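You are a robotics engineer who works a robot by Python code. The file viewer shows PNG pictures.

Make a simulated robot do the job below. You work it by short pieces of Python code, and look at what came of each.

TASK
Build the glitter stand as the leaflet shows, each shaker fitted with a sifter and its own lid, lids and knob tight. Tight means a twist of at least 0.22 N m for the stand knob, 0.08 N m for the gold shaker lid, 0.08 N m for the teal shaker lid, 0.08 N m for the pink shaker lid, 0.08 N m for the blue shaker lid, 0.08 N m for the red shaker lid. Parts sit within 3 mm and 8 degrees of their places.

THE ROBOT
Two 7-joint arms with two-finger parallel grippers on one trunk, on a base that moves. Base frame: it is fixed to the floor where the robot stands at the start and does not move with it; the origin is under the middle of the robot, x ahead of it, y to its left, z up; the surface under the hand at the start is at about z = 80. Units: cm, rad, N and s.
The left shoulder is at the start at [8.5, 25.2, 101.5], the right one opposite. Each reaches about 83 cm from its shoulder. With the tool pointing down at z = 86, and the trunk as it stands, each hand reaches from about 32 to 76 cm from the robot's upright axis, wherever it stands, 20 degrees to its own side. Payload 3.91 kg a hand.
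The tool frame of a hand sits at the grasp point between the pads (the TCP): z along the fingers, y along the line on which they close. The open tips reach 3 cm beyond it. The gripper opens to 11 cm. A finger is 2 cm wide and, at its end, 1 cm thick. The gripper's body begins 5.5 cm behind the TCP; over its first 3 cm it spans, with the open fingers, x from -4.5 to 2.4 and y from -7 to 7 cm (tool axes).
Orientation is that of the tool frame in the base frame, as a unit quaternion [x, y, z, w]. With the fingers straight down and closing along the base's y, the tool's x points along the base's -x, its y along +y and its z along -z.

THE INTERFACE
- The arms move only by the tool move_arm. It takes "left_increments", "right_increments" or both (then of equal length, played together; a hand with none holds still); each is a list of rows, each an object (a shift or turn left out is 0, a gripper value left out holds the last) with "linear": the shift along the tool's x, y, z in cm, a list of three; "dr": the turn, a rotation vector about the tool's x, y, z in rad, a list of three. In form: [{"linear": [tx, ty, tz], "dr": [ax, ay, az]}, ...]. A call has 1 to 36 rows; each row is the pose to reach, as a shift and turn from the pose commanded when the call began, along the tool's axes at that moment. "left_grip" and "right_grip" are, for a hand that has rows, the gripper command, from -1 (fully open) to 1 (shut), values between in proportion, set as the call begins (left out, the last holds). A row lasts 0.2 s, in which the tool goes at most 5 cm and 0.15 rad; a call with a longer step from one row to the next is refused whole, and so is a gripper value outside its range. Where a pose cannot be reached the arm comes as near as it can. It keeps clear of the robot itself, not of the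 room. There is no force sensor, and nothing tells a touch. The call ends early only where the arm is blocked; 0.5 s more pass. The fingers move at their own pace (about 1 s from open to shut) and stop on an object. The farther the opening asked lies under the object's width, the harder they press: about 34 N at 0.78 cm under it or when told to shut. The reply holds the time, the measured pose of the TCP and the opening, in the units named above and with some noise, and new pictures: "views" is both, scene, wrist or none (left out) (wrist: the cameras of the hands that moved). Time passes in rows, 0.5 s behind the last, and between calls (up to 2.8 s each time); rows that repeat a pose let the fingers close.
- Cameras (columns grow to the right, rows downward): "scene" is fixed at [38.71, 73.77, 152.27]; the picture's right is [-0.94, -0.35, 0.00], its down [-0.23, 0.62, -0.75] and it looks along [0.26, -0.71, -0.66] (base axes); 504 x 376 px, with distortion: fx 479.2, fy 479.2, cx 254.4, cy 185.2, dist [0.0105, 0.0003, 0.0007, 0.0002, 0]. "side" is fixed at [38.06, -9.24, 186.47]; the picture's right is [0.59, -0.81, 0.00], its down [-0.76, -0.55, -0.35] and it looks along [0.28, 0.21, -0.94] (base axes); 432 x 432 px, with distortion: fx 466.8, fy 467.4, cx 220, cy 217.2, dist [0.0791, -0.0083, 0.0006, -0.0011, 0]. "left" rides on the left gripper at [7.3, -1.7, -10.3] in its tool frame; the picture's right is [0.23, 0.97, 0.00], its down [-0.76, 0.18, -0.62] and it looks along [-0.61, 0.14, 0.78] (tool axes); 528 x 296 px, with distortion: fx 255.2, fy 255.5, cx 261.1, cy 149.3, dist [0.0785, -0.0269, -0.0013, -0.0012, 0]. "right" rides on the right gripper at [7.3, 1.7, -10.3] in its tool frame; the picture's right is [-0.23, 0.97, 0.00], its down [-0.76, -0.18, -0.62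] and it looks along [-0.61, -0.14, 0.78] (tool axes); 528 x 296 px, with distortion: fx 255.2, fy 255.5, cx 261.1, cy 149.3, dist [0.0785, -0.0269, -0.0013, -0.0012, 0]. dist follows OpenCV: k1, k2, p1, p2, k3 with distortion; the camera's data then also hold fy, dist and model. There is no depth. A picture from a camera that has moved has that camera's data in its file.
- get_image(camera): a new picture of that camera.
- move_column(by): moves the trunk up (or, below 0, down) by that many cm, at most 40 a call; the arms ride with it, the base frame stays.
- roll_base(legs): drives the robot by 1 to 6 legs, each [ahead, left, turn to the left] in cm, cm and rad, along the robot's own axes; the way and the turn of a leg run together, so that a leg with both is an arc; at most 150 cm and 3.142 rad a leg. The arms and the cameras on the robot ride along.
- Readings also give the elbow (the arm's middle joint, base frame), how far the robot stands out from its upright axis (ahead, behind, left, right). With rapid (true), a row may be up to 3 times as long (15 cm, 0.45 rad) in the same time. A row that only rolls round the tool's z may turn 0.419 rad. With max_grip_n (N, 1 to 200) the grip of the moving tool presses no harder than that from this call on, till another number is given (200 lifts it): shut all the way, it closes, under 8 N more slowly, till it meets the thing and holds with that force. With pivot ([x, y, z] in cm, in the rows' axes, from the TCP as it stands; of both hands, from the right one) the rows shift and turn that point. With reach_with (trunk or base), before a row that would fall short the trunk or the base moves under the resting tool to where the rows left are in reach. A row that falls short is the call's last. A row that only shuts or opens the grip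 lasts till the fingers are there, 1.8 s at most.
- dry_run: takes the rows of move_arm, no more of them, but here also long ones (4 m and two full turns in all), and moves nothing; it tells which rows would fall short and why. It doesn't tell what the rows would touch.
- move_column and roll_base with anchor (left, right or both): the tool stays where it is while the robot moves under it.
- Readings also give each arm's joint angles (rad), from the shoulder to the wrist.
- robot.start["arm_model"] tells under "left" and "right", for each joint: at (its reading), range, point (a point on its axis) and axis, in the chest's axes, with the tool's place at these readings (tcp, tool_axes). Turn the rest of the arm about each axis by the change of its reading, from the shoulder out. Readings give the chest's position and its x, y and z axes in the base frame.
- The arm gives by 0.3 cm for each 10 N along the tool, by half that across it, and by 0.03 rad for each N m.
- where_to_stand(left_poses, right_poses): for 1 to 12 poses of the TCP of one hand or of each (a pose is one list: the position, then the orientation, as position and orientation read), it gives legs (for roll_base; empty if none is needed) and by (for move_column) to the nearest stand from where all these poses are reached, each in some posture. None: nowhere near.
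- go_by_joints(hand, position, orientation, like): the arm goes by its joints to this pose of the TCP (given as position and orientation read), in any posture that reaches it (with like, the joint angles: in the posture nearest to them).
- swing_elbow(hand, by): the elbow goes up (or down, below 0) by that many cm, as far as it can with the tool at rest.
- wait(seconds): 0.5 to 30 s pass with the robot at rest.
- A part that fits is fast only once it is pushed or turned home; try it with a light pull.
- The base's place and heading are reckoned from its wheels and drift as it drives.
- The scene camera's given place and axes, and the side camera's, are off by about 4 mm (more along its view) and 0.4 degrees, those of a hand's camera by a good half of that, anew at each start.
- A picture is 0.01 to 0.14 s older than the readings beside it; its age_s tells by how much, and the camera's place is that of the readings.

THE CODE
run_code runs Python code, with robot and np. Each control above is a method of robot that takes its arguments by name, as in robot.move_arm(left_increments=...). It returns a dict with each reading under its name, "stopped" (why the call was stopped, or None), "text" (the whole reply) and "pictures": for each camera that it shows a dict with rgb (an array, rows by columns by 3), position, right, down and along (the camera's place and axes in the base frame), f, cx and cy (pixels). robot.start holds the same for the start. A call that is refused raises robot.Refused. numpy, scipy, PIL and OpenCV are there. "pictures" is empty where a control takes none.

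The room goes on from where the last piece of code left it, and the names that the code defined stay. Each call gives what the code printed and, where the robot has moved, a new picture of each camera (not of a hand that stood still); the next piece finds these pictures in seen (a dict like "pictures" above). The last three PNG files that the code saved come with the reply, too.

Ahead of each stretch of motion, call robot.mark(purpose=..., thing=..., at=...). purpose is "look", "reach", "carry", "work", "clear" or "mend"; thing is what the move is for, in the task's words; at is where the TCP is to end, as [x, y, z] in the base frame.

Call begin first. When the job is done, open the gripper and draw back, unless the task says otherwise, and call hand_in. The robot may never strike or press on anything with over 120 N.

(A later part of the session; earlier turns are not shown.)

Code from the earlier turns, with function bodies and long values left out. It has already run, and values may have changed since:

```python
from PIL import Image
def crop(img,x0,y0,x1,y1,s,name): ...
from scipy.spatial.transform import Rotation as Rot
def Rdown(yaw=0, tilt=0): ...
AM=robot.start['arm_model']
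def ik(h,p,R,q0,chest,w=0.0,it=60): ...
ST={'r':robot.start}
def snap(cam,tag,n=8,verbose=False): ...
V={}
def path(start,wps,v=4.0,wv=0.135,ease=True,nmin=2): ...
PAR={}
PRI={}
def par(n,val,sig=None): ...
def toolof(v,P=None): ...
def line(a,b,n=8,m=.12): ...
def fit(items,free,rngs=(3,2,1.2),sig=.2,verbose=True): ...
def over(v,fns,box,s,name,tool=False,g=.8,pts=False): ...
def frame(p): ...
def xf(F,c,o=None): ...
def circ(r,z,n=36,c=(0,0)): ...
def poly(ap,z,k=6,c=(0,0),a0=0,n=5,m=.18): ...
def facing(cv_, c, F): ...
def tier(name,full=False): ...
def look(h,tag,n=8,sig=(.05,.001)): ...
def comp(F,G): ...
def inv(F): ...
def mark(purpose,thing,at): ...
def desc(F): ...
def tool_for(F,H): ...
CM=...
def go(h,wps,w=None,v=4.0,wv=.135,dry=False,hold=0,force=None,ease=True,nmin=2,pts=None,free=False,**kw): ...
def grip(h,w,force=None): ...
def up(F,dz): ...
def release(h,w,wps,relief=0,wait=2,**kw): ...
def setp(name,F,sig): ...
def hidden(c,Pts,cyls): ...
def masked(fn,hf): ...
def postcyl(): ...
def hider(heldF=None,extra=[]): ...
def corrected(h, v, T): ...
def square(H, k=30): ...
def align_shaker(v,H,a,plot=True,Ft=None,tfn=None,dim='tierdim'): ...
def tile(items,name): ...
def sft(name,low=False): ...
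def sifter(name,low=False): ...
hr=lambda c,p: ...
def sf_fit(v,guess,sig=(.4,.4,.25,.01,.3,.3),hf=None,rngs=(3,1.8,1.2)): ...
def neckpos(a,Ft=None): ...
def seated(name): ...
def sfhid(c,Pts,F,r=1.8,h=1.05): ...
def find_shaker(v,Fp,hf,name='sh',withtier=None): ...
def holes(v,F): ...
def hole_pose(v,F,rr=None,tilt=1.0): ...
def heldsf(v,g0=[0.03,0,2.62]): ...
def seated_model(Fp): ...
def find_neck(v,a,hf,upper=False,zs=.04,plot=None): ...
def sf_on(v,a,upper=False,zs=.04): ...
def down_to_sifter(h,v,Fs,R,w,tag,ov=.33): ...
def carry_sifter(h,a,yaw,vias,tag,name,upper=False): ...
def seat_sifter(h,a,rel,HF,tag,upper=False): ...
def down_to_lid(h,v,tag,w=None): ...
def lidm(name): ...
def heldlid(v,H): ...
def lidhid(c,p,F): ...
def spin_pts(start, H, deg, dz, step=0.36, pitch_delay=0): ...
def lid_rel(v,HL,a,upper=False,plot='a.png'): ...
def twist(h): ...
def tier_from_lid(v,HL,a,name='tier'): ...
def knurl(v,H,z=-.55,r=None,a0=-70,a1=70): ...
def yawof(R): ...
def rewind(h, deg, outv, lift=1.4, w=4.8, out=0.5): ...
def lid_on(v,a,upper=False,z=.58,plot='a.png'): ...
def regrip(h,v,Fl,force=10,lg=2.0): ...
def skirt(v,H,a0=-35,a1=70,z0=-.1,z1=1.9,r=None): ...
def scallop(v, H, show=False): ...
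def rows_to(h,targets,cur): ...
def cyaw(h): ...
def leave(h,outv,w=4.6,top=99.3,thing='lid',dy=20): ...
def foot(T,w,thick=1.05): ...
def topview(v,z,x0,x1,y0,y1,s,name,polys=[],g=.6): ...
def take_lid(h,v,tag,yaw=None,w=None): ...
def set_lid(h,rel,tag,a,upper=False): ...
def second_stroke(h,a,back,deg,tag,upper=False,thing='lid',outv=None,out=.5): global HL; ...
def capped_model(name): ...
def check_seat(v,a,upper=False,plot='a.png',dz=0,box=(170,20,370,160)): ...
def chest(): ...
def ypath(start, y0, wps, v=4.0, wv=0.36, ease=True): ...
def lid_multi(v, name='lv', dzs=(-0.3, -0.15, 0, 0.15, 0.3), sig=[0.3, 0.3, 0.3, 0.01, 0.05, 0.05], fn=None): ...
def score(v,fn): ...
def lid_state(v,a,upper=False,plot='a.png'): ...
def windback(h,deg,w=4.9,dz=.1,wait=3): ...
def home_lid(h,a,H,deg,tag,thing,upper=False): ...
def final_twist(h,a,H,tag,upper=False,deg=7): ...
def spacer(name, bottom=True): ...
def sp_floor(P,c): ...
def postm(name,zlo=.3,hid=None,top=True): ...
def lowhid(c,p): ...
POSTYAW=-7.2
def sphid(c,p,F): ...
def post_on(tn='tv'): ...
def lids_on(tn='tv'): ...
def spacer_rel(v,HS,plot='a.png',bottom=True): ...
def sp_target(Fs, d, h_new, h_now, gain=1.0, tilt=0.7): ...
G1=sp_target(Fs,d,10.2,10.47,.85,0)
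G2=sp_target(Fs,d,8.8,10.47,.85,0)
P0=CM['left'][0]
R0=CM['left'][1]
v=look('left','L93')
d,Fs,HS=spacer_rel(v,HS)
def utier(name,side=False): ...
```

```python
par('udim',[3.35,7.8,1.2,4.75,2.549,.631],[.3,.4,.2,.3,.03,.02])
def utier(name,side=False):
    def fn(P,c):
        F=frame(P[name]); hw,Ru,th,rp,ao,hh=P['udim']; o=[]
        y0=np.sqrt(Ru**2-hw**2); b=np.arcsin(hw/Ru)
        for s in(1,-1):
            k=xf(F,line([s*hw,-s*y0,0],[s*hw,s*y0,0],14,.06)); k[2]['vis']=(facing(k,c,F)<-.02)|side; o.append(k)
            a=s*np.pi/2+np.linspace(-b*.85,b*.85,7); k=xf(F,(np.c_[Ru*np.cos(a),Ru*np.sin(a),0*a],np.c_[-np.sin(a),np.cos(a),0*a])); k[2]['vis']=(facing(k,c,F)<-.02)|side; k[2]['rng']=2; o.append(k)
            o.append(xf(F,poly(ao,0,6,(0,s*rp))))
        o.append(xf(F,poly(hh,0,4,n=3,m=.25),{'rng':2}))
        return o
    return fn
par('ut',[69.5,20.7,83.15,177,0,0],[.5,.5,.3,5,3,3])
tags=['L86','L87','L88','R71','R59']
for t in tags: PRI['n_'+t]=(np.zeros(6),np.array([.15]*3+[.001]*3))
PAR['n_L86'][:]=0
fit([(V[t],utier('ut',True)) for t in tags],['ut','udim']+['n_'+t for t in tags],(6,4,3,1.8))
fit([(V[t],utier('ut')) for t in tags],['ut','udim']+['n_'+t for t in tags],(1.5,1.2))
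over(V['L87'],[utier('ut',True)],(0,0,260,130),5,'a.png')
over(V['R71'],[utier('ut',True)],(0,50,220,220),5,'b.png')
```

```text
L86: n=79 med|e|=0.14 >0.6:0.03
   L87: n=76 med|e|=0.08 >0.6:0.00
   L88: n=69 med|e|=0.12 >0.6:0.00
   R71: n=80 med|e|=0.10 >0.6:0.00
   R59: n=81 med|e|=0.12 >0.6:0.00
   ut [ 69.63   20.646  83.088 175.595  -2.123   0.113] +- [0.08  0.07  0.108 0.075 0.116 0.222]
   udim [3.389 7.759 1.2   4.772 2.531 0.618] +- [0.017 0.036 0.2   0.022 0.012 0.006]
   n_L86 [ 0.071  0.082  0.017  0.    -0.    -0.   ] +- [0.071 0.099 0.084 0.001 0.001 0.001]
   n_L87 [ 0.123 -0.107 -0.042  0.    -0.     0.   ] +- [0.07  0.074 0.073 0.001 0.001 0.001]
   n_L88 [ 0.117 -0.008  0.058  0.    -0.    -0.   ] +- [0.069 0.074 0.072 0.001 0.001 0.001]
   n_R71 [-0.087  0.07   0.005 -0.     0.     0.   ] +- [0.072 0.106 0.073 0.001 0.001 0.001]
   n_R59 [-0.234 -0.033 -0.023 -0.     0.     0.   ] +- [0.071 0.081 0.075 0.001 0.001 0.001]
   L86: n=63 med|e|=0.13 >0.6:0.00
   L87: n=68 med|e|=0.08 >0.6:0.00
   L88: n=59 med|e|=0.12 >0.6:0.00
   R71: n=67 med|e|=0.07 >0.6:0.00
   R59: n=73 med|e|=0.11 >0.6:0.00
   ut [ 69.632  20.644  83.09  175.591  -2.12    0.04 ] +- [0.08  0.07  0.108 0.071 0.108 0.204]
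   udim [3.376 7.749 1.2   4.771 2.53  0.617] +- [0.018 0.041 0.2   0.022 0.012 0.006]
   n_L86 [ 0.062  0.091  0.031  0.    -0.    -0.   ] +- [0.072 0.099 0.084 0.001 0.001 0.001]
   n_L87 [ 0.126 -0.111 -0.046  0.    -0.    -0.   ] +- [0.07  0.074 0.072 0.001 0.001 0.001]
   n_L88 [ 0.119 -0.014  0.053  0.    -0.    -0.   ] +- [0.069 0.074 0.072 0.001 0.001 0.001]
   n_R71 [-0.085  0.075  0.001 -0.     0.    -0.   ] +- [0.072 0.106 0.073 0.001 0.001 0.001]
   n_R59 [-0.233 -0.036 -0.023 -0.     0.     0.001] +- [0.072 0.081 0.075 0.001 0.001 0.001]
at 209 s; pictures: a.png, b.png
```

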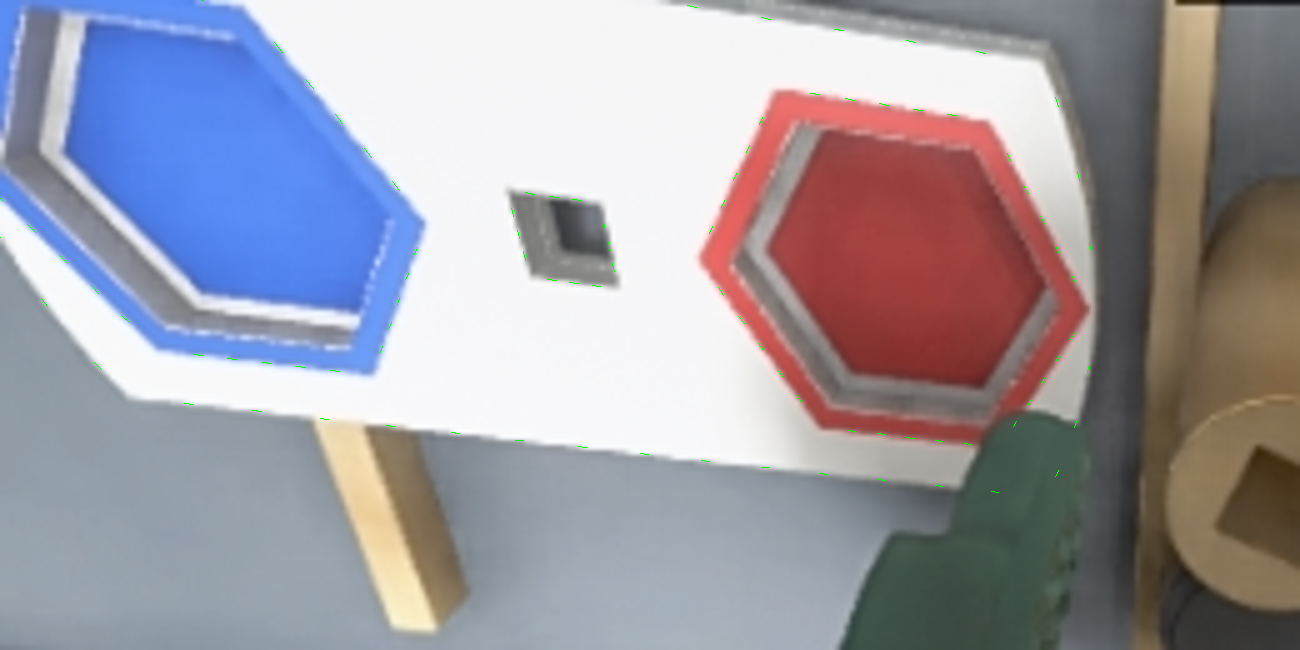

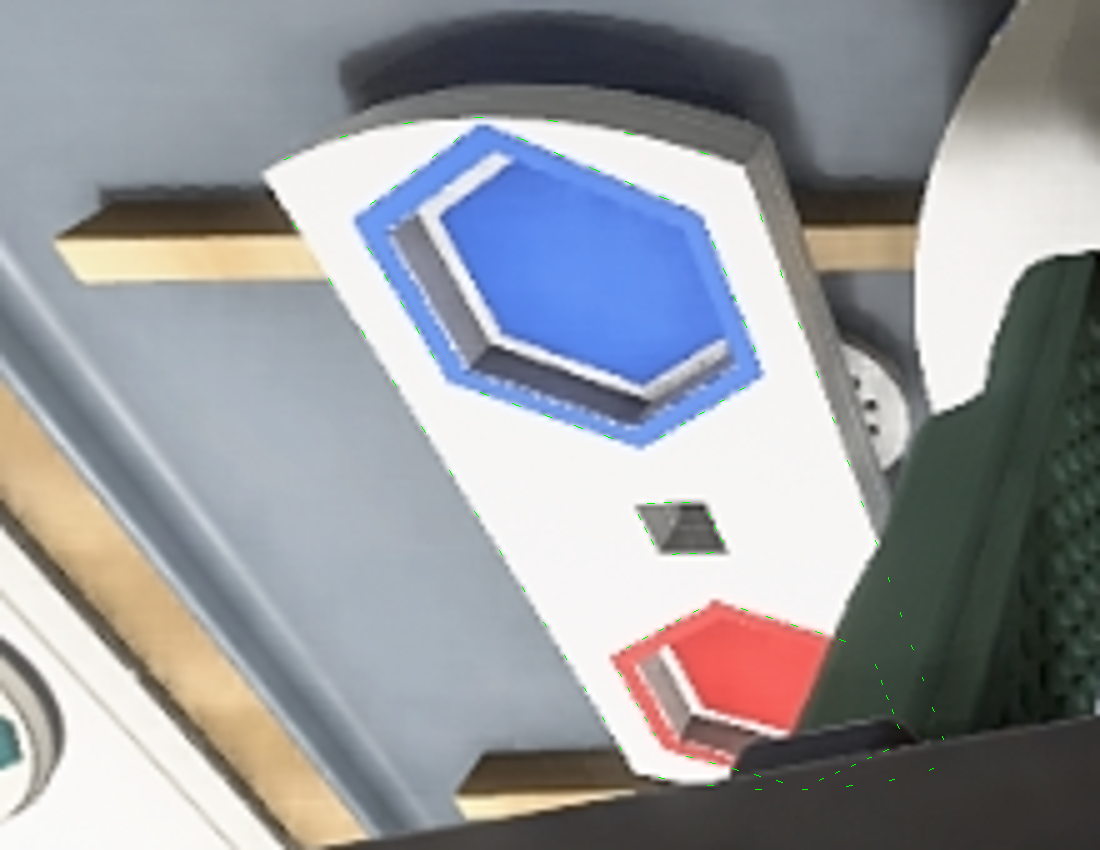

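```python
par('udim',[3.4,7.8,1.2,4.8,2.549,.625],[.02,.04,.2,.01,.005,.005]); PAR['tier'][:]=[55.88,18.56,83.37,169.15,0,0]
P0=CM['left'][0]; R0=CM['left'][1]
mark('clear','wooden spacer',P0+[5,.6,2.5])
release('left',7.8,[(P0+[0,0,1.3],R0,1.3),(P0+[5,.6,2.5],Rdown(12))],relief=.1,wait=2)
v=look('left','L94')
PAR['ut'][2]=83.02; Fu=frame(PAR['ut'])
HU=(np.array([0,0,2.03]),Rot.from_euler('z',-90,degrees=True).as_matrix()@Rdown(0))
G=tool_for(Fu,HU); 
if abs(yawof(G[1])-85.6)>20: HU=(HU[0],Rot.from_euler('z',90,degrees=True).as_matrix()@Rdown(0)); G=tool_for(Fu,HU)
print(G[0],yawof(G[1]),G[1][:,2])
mark('reach','upper tier',G[0])
pts=path(CM['left'],[(np.array([66.5,20.2,94.6]),Rdown(52)),(G[0]+[-.2,0,6],Rdown(82)),(G[0]+[0,0,3.4],G[1],1.8)],3.5)
t=go('left',None,pts=pts,dry=True); assert 'every row is in reach' in t
go('left',None,pts=pts)
v=look('left','L95'); par('ut',PAR['ut'],[.4,.4,.3,2,.5,.5]); fit([(v,utier('ut'))],['ut'],(5,3,1.8,1.2)); over(v,[utier('ut',True)],(100,0,440,200),4,'a.png')
Image.fromarray(V['L94']['rgb']).resize((1056,592),Image.LANCZOS).save('b.png')
```

```text
t=211.9 left rows=7 p=[60.786 19.267 95.219] w=7.76 err=[-0.034  0.18  -0.011] rot=[0.001 0.001 0.004] q=[2.505, 0.403, -1.597, 1.758, 1.885, -1.618, 1.573] chest=[19.74, 12.95, 103.01]
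[69.633 20.719 85.049] 85.58859582287836 [-0.001 -0.037 -0.999]
12 rows: every row is in reach
t=214.7 left rows=12 p=[69.678 20.767 88.429] w=7.76 err=[ 0.044  0.048 -0.019] rot=[ 0.002 -0.002 -0.004] q=[2.435, 0.36, -1.777, 1.48, 1.838, -1.452, 2.573] chest=[19.74, 12.95, 103.0]
   L95: n=87 med|e|=0.08 >0.6:0.00
   ut [ 69.71   20.59   83.029 175.567  -2.138   0.023] +- [0.005 0.012 0.025 0.067 0.148 0.291]
at 215 s; pictures: scene, left, side, a.png, b.png
```

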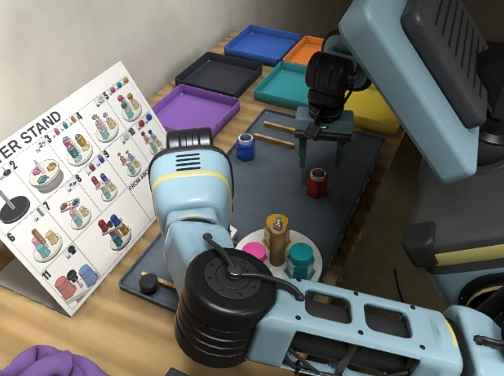

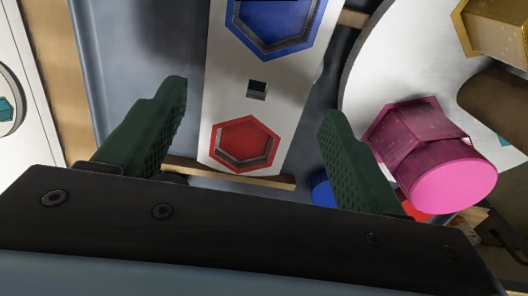

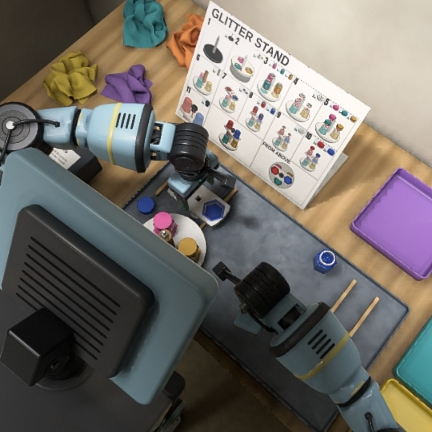

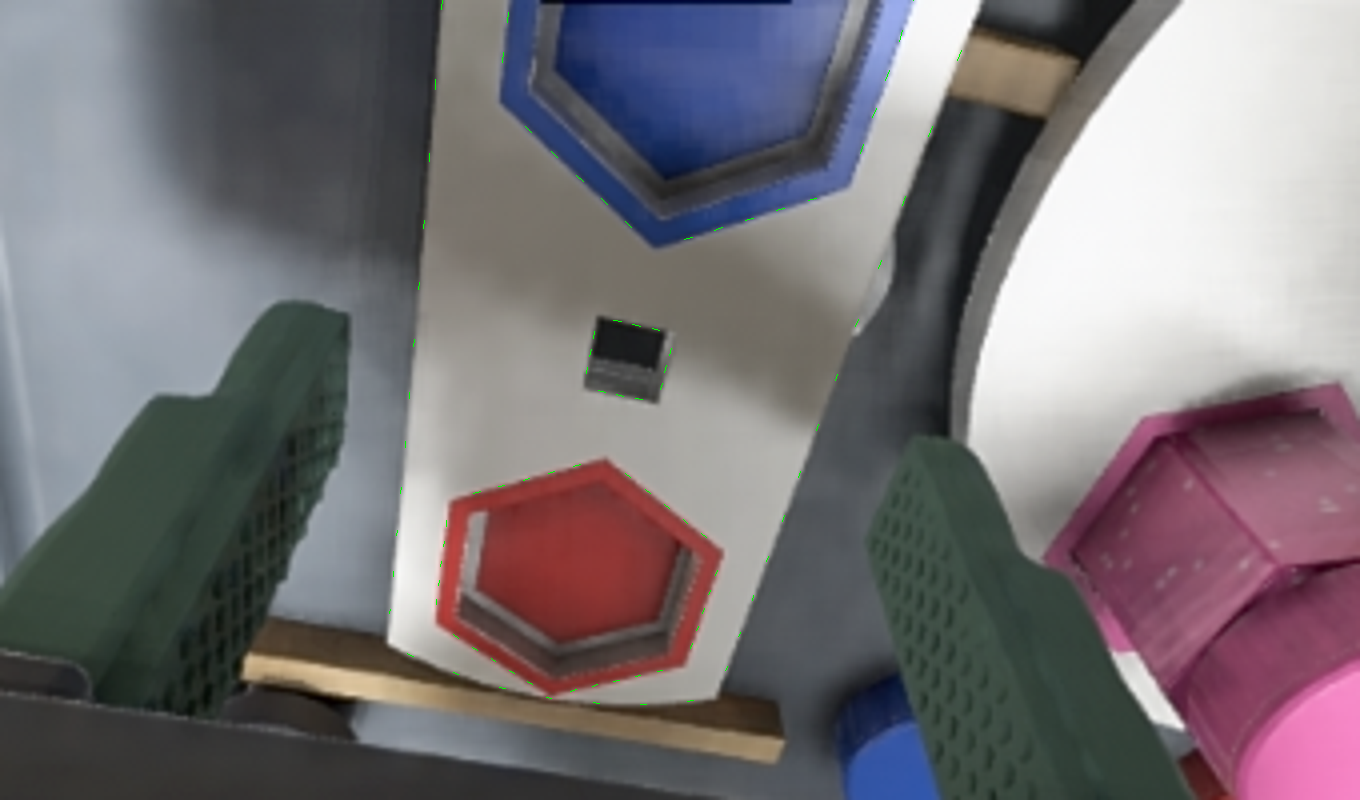

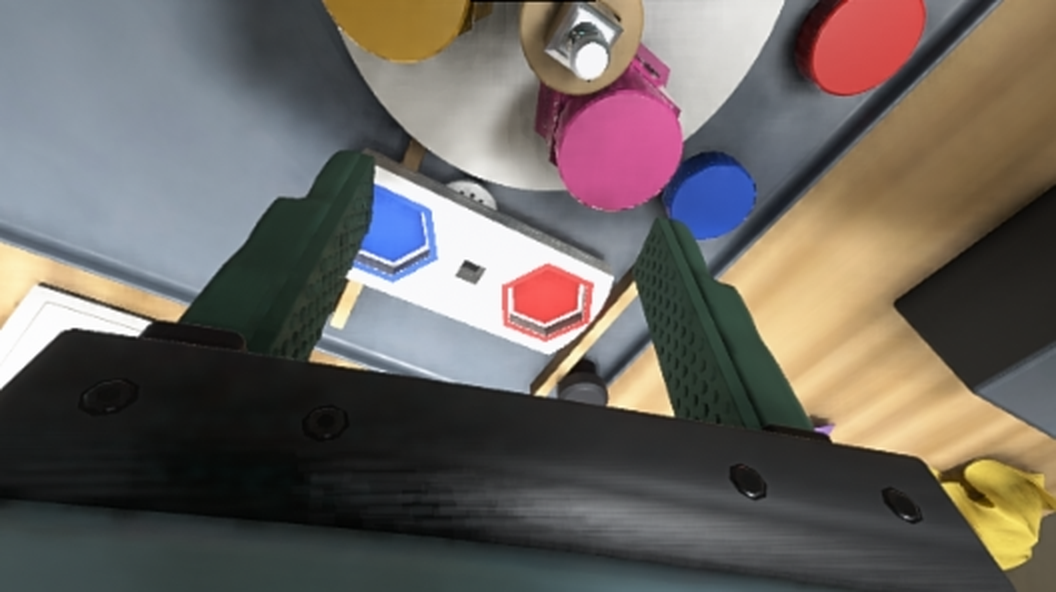

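```python
Fu=frame(PAR['ut']); Gt=tool_for(Fu,HU); G=corrected('left',v,Gt); print(G[0],yawof(G[1]))
Fp=frame([55.87,18.53,93.4,180+POSTYAW,0,0]); Tp=tool_for(Fp,HU); print(Tp[0],yawof(Tp[1]))
wps=[G,up(G,4),(np.array([67.5,20.3,96]),Tp[1]),(np.array([60,19.1,99.3]),Tp[1]),up(Tp,3.2),Tp]
go('left',wps,dry=True)
go('left',wps+[(Tp[0],Rdown(yawof(Tp[1])+5))],dry=True)
q=ST['r']['left_joint angles']
print(ik('left',Tp[0],Tp[1],q,chest(),0)[:3],ik('left',Tp[0]+[0,0,3.2],Tp[1],q,chest(),0)[:3], AM['left']['range'])
```

```text
[69.666 20.618 85.077] 85.7964602306393
[55.87 18.53 95.43] 82.80000000000003
10 rows: every row is in reach
10 rows: every row is in reach
(array([ 2.619,  0.417, -1.674,  1.924,  1.977, -1.51 ,  2.919]), np.float64(8.478503609322996e-10), np.float64(8.209328496657108e-12)) (array([ 2.664,  0.413, -1.637,  1.879,  2.035, -1.563,  2.896]), np.float64(8.573859010118811e-10), np.float64(1.0261607848727185e-11)) [[-1.15192, 2.96706], [-0.40143, 2.56563], [-2.56563, 2.56563], [0.03491, 2.51327], [-2.86234, 2.86234], [-2.00713, 2.00713], [-3.00197, 3.00197]]
at 215 s; pictures: scene, side
```

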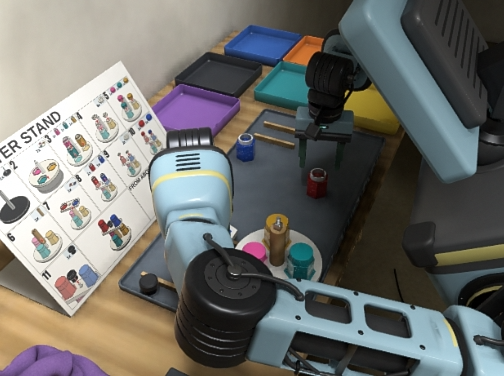

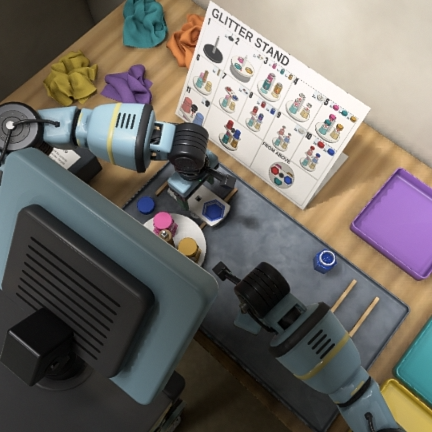

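```python
go('left',[G],v=1.1)
v=look('left','L96'); par('ut',PAR['ut'],[.3,.3,.2,1,.3,.3]); fit([(v,utier('ut'))],['ut'],(3,1.8,1.2)); H=comp(inv(toolof(v)),frame(PAR['ut'])); print(desc(H))
sd=snap('side','side96',10); crop(sd['rgb'],200,110,320,215,9,'a.png')
```

```text
t=216.1 left rows=5 p=[69.676 20.636 84.91 ] w=7.76 err=[ 0.01   0.018 -0.167] rot=[ 0.003 -0.003  0.   ] q=[2.379, 0.358, -1.796, 1.491, 1.789, -1.403, 2.594] chest=[19.74, 12.96, 103.0]
   L96: n=66 med|e|=0.13 >0.6:0.03
   ut [ 69.668  20.573  82.887 175.571  -2.257   0.137] +- [0.005 0.01  0.017 0.063 0.152 0.24 ]
p=[-0.008  0.01   2.023] yaw=90.23 normal=[-0.004 -0.003 -1.   ]
at 216 s; pictures: scene, left, side, a.png
```

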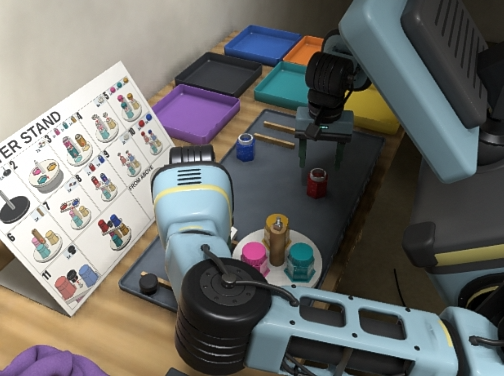

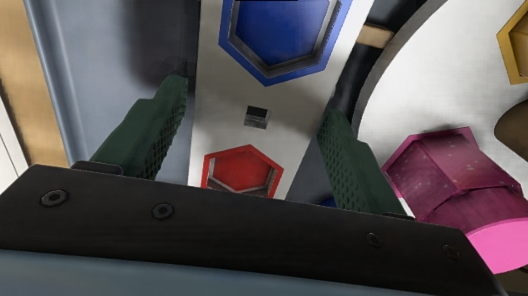

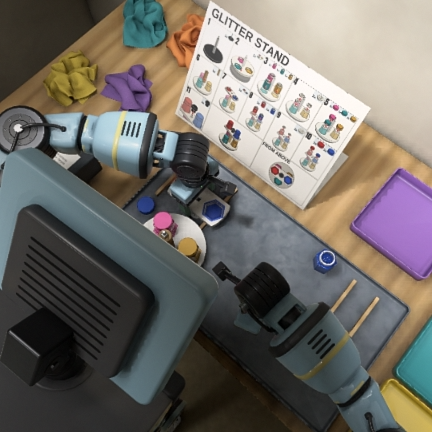

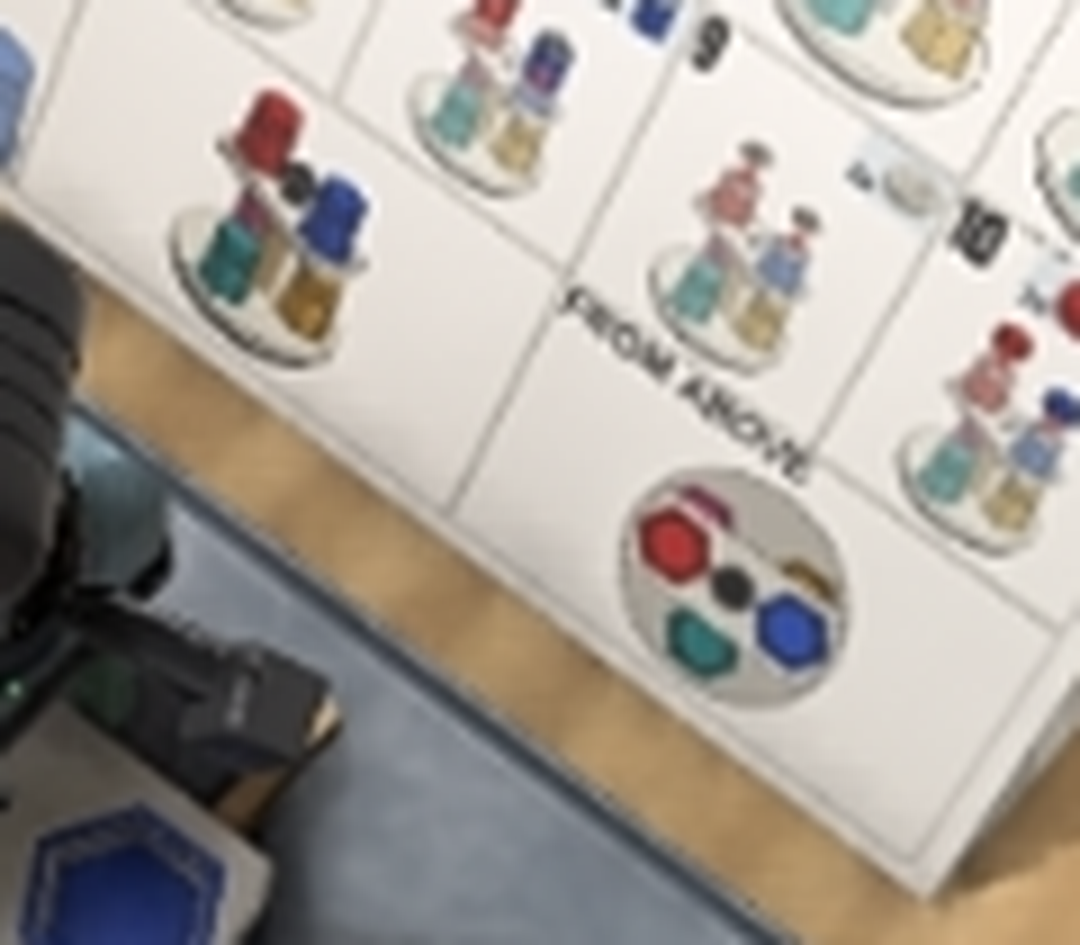

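```python
grip('left',0,25); assert 6.4<ST['r']['left_grip_width']<7.0
v=look('left','L97'); par('ut',PAR['ut'],[.3,.3,.2,1,.5,.5]); fit([(v,utier('ut'))],['ut'],(3,1.8,1.2)); HU=comp(inv(toolof(v)),frame(PAR['ut'])); print(desc(HU))
Tp=tool_for(Fp,HU); G=CM['left']; print(Tp[0],yawof(Tp[1]))
# tier top at 96.4 => its underside 0.5 above the stud
wps=[up(G,4)+(1.6,),(np.array([67.8,20.3,95.5]),Tp[1]),(np.array([61.5,19.3,99.2]),Tp[1]),(Tp[0]+[.8,.1,3.4],Tp[1],2.5),up(Tp,3.0)+(1,)]
pts=path(CM['left'],wps,3.3)
for p,R in pts: print(p,'under',round(p[2]-3.23,1),'edge x',round(p[0]-3.9,1))
t=go('left',None,pts=pts,dry=True); assert 'every row is in reach' in t
```

```text
t=216.9 left rows=1 p=[69.667 20.63  84.907] w=6.77 err=[ 0.001  0.012 -0.171] rot=[ 0.003 -0.003  0.   ] q=[2.379, 0.358, -1.796, 1.491, 1.789, -1.403, 2.594] chest=[19.74, 12.96, 103.0]
   L97: n=62 med|e|=0.08 >0.6:0.03
   ut [ 69.674  20.571  82.893 175.546  -2.269   0.147] +- [0.005 0.011 0.018 0.06  0.163 0.314]
p=[-0.014 -0.004  2.014] yaw=90.25 normal=[-0.004 -0.003 -1.   ]
[55.857 18.51  95.414] 83.05424473829623
[69.666 20.618 85.367] under 82.1 edge x 65.8
[69.666 20.618 86.35 ] under 83.1 edge x 65.8
[69.666 20.618 88.051] under 84.8 edge x 65.8
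[69.542 20.596 90.282] under 87.1 edge x 65.6
[68.665 20.446 93.592] under 90.4 edge x 64.8
[67.305 20.218 96.137] under 92.9 edge x 63.4
[64.669 19.793 98.152] under 94.9 edge x 60.8
[61.719 19.333 99.192] under 96.0 edge x 57.8
[59.092 18.948 99.105] under 95.9 edge x 55.2
[56.907 18.642 98.864] under 95.6 edge x 53.0
[56.056 18.532 98.582] under 95.4 edge x 52.2
[55.857 18.51  98.414] under 95.2 edge x 52.0
12 rows: every row is in reach
at 217 s; pictures: scene, left, side
```

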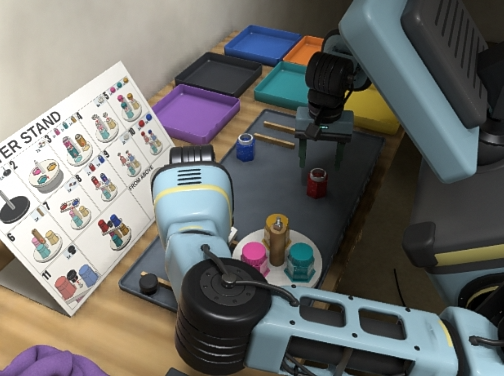

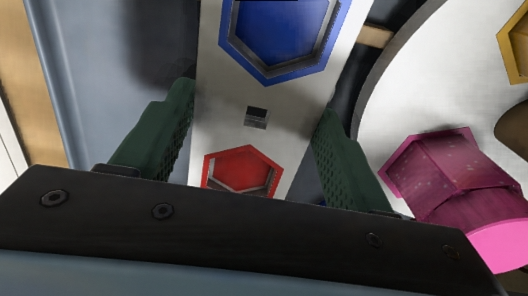

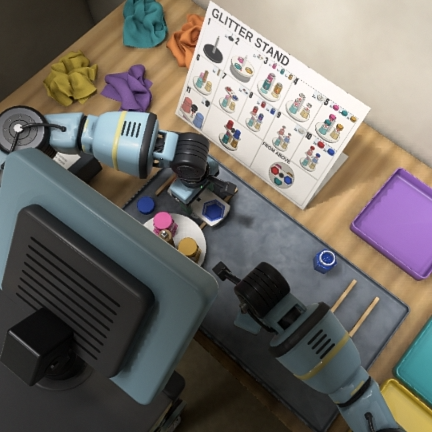

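```python
mark('carry','upper tier',Tp[0])
go('left',None,pts=pts)
v=look('left','L98')
def uphid(c,Pts,F,m=.15):
    L=(Pts-F[0])@F[1]; o=F[1].T@(c['position']-F[0]); hid=np.zeros(len(L),bool); hw,Ru,th=PAR['udim'][:3]
    for z in (0,-th/2,-th):
        t=(z-L[:,2])/(o[2]-L[:,2]); q=L+(o-L)*t[:,None]; hid|=(t>0.002)&(np.abs(q[:,0])<hw+m)&(np.hypot(q[:,0],q[:,1])<Ru+m)
    return hid
def ut_rel(v,HU,plot='a.png'):
    setp('ut',comp(toolof(v),HU),[.1,.1,.1,.5,.6,.6]); fit([(v,utier('ut'))],['ut'],(2,1.5,1.2)); Fu=frame(PAR['ut']); HU=comp(inv(toolof(v)),Fu); print('  in hand',desc(HU))
    par('tv',PAR['tier'],[.4,.4,.15,.3,.1,.1]); par('ld',[0]*6,[.025]*6)
    f1=masked(tier('tv'),lambda c,p:hider()(c,p)|uphid(c,p,Fu)); f3=masked(lids_on(),lambda c,p:hidden(c,p,postcyl())|uphid(c,p,Fu))
    fit([(v,f1),(v,f3)],['tv','ld'],(3,1.8,1.2))
    Ft=frame(PAR['tv']); Pt=Ft[0]+Ft[1][:,2]*(Fu[0][2]-Ft[0][2]); d=Fu[0]-Pt; d[2]=Fu[0][2]-Ft[0][2]
    print('hole-post',d[:2],'top above lower tier',d[2],'yaw rel',PAR['ut'][3]-180-POSTYAW,'tilt',PAR['ut'][4:])
    if plot: over(v,[utier('ut'),f1,f3],(80,0,440,210),4,plot)
    return d,Fu,HU
d,Fu,HU=ut_rel(v,HU)
```

```text
t=219.9 left rows=12 p=[55.919 18.532 98.466] w=6.77 err=[0.062 0.023 0.052] rot=[-0.001 -0.     0.004] q=[2.665, 0.408, -1.644, 1.883, 2.03, -1.555, 2.908] chest=[19.8, 13.0, 102.95]
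   L98: n=62 med|e|=0.09 >0.6:0.06
   ut [ 55.932  18.554  96.44  173.041   0.      0.035] +- [0.005 0.011 0.017 0.064 0.172 0.332]
  in hand p=[-0.017 -0.004  2.026] yaw=90.23 normal=[-0.003 -0.004 -1.   ]
   L98: n=5 med|e|=0.14 >0.6:0.00
   L98: n=5 med|e|=0.03 >0.6:0.00
   tv [ 55.928  18.643  83.386 169.125  -0.004   0.002] +- [0.018 0.079 0.053 0.295 0.1   0.099]
   ld [-0.     0.002  0.     0.     0.     0.   ] +- [0.024 0.025 0.025 0.025 0.025 0.025]
hole-post [ 0.004 -0.09 ] top above lower tier 13.054784650366074 yaw rel 0.24098870385163895 tilt [0.    0.035]
at 220 s; pictures: scene, left, side, a.png
```

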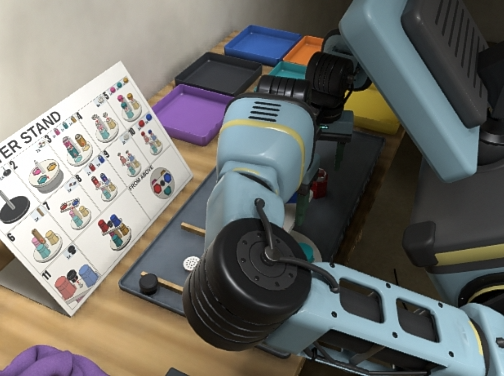

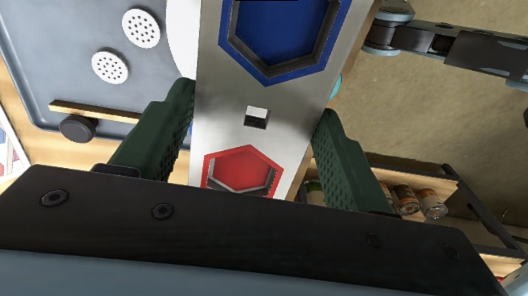

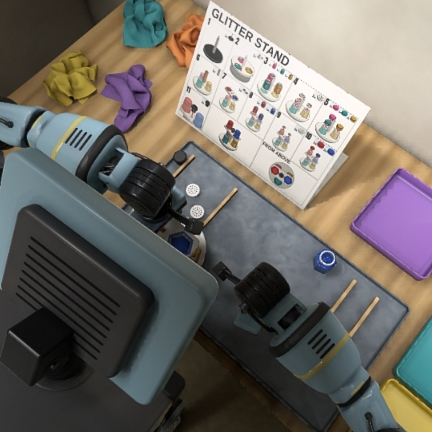

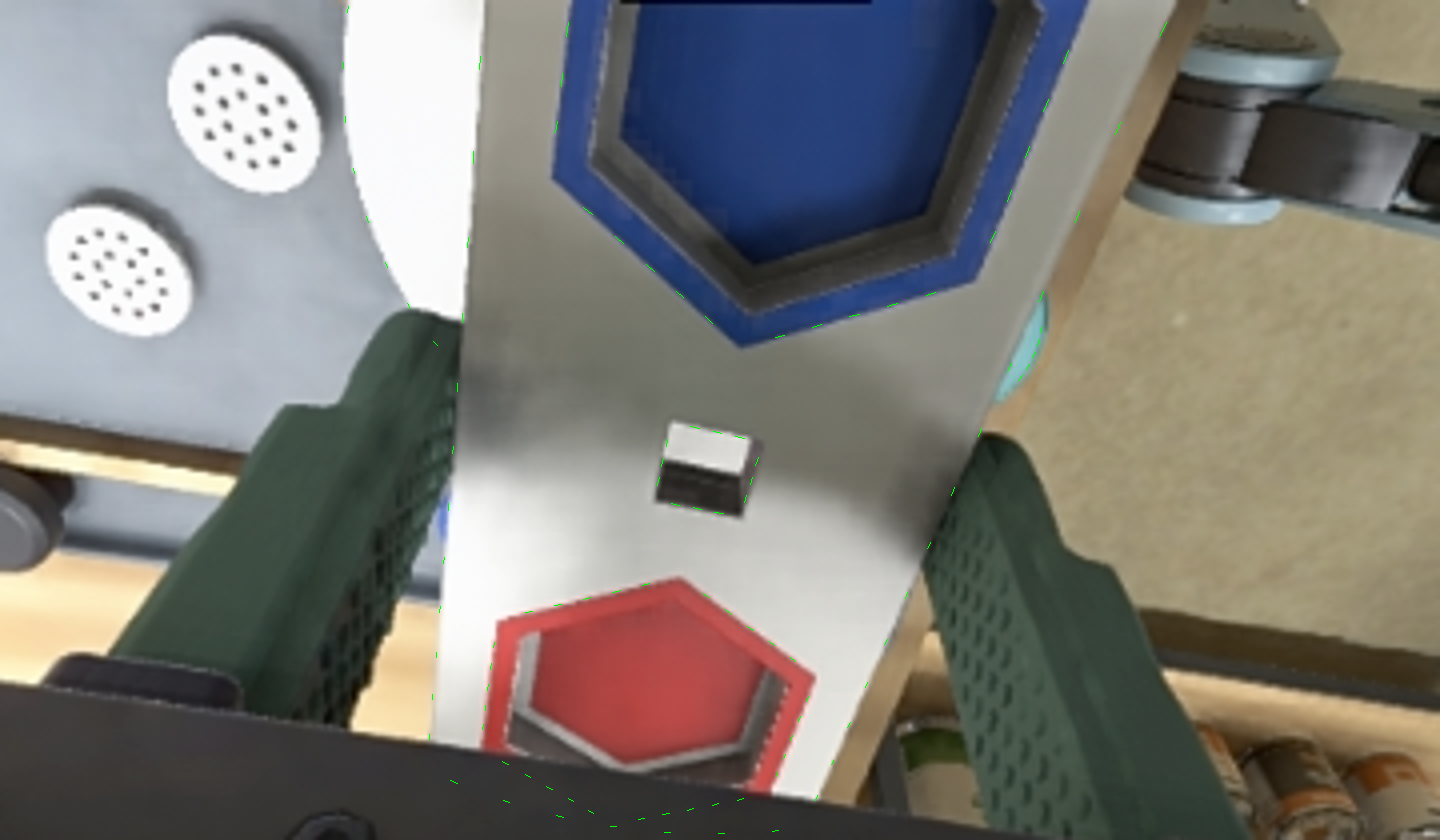

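```python
go('left',[(CM['left'][0]+[-.01,.04,-1.42],CM['left'][1])],v=.45)
v=look('left','L99',n=12); d,Fu,HU=ut_rel(v,HU,plot=None)
par('stud',[0,0,11.35],[.3,.3,.1]); par('studdim',[.268,.35,.12],[.01,.02,.05])
def studm(P,c):
    Ft=frame(P['tv']); F=(Ft[0]+P['stud'],np.eye(3)); return [xf(F,circ(P['studdim'][0],0,16),{'rng':2})]
over(v,[utier('ut'),studm],(236,98,276,138),24,'a.png')
```

```text
t=221.4 left rows=5 p=[55.856 18.681 96.959] w=6.77 err=[ 0.01   0.131 -0.035] rot=[-0.001  0.001  0.005] q=[2.642, 0.414, -1.66, 1.904, 2.004, -1.534, 2.918] chest=[19.8, 13.01, 102.95]
   L99: n=62 med|e|=0.08 >0.6:0.05
   ut [ 55.868  18.702  94.934 173.113   0.021   0.098] +- [0.005 0.011 0.017 0.065 0.171 0.328]
  in hand p=[-0.016 -0.003  2.026] yaw=90.24 normal=[-0.003 -0.004 -1.   ]
   L99: n=7 med|e|=0.22 >0.6:0.00
   L99: n=9 med|e|=0.07 >0.6:0.00
   tv [ 55.834  18.688  83.365 169.076  -0.011   0.016] +- [0.016 0.045 0.045 0.289 0.099 0.099]
   ld [0.006 0.005 0.    0.    0.    0.   ] +- [0.024 0.024 0.025 0.025 0.025 0.025]
hole-post [0.03  0.011] top above lower tier 11.568313696937835 yaw rel 0.3126647662611335 tilt [0.021 0.098]
at 221 s; pictures: scene, left, side, a.png
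```

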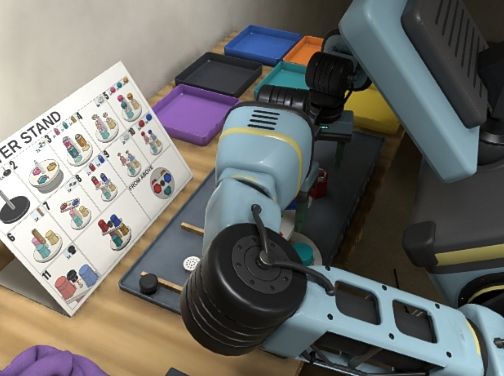

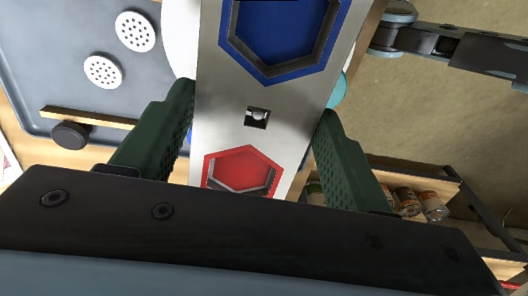

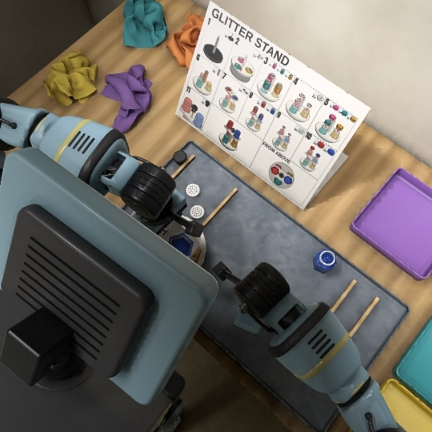

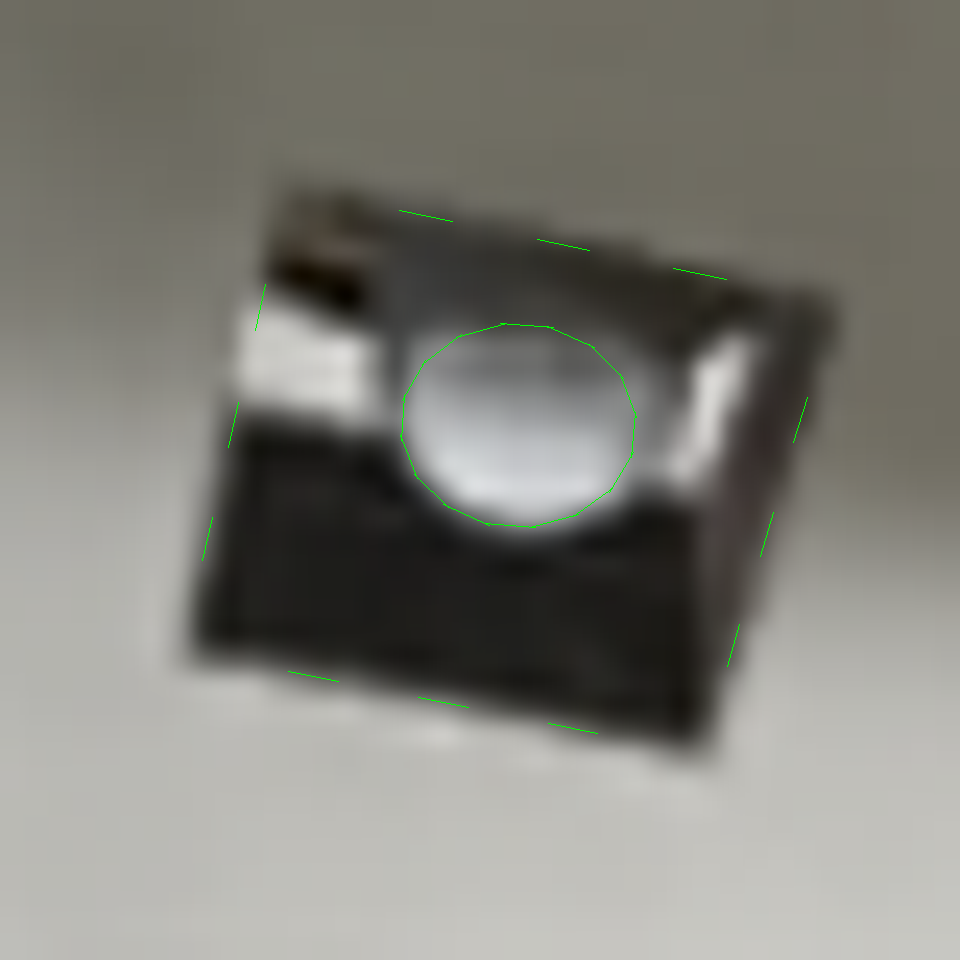

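```python
P0=CM['left'][0]; R0=CM['left'][1]
go('left',[(P0+[-.025,0,-.7],R0,.2),(P0+[-.025,0,-1.66],R0,.3)],ease=False)
v=look('left','L100',n=12); d,Fu,HU=ut_rel(v,HU,plot=None)
over(v,[utier('ut'),studm,post_on()],(226,95,286,155),16,'a.png')
```

```text
t=223.2 left rows=7 p=[55.935 18.562 95.455] w=6.77 err=[0.113 0.012 0.121] rot=[-0.003 -0.     0.004] q=[2.618, 0.414, -1.674, 1.925, 1.974, -1.51, 2.932] chest=[19.78, 13.0, 102.95]
   L100: n=62 med|e|=0.09 >0.6:0.06
   ut [ 55.949  18.576  93.434 173.059  -0.073   0.046] +- [0.005 0.011 0.017 0.062 0.17  0.331]
  in hand p=[-0.012 -0.005  2.021] yaw=90.25 normal=[-0.003 -0.004 -1.   ]
   L100: n=8 med|e|=0.22 >0.6:0.25
   L100: n=8 med|e|=0.13 >0.6:0.12
   tv [ 55.957  18.621  83.412 169.08   -0.007   0.028] +- [0.016 0.052 0.041 0.292 0.099 0.098]
   ld [0.015 0.003 0.    0.    0.    0.   ] +- [0.022 0.024 0.025 0.025 0.025 0.025]
hole-post [-0.014 -0.046] top above lower tier 10.022729026202185 yaw rel 0.2585728610732305 tilt [-0.073  0.046]
at 223 s; pictures: scene, left, side, a.png
```

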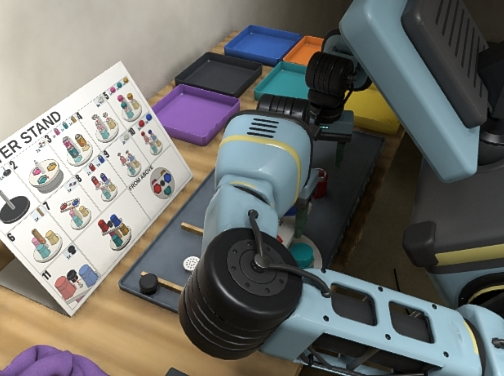

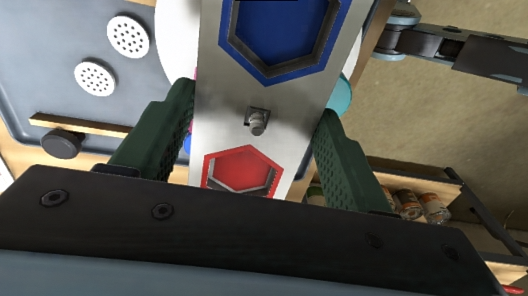

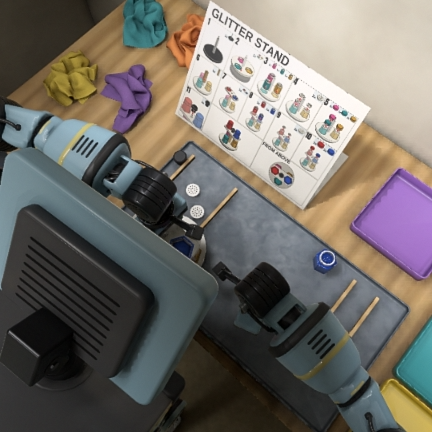

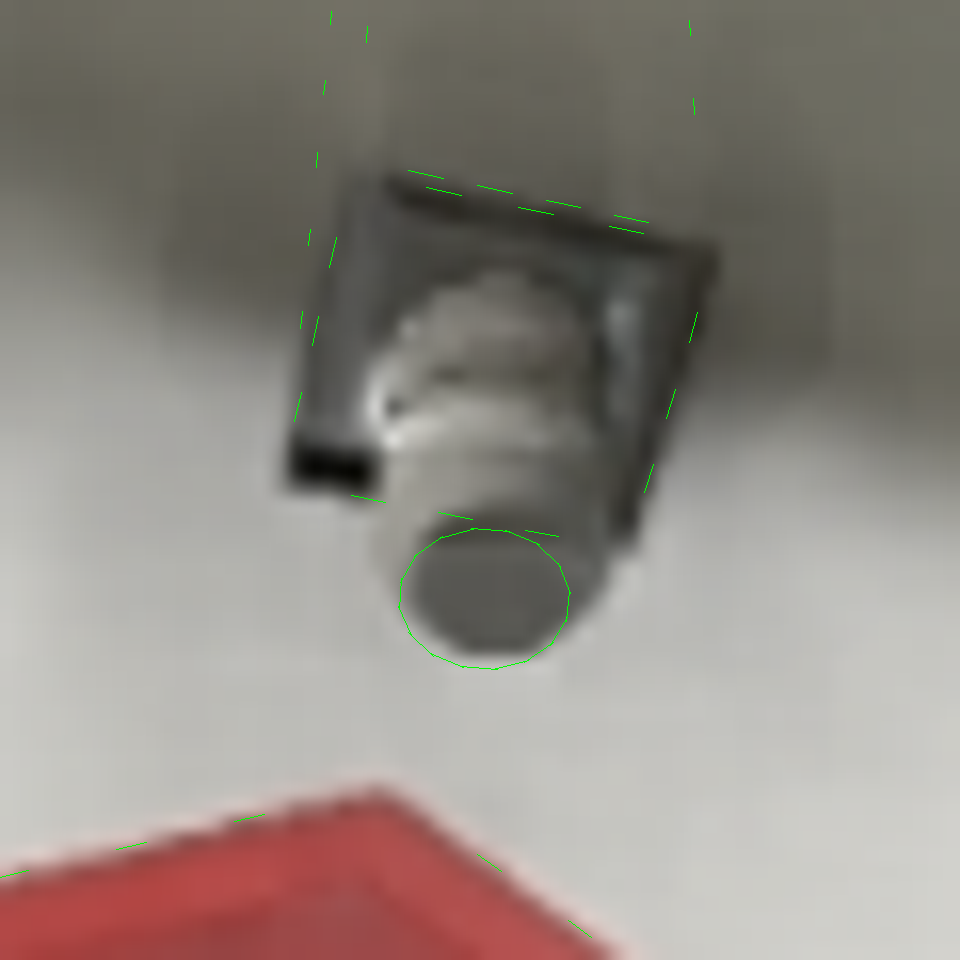

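```python
PAR['utier']=np.array([55.93,18.58,93.39,173.05,0,0])
P0=CM['left'][0]; R0=CM['left'][1]; PK=np.array([68,39,98.])
mark('clear','upper tier',PK)
st=up(CM['left'],.1)
pts=[st]*3+ypath(st,yawof(R0),[(P0+[0,0,2],yawof(R0),1.3),(P0+[.8,2,4.6],yawof(R0)-6,2.5),([62,29,100],40),(PK,0)],v=3.5,wv=.14)
t=go('left',None,pts=pts,dry=True); assert 'every row is in reach' in t
go('left',None,pts=pts,w=8.4)
vL=look('left','L101'); Image.fromarray(vL['rgb']).resize((1056,592),Image.LANCZOS).save('a.png')
sc=snap('scene','scene101',6); crop(sc['rgb'],200,170,350,320,6,'b.png')
```

```text
18 rows: every row is in reach
t=227.8 left rows=18 p=[67.994 38.905 97.93 ] w=8.4 err=[-0.006 -0.095 -0.07 ] rot=[-0.005  0.003  0.002] q=[2.452, 0.78, -1.524, 1.597, 1.784, -1.803, 0.85] chest=[19.78, 13.02, 103.25]
at 228 s; pictures: scene, left, side, a.png, b.png
```

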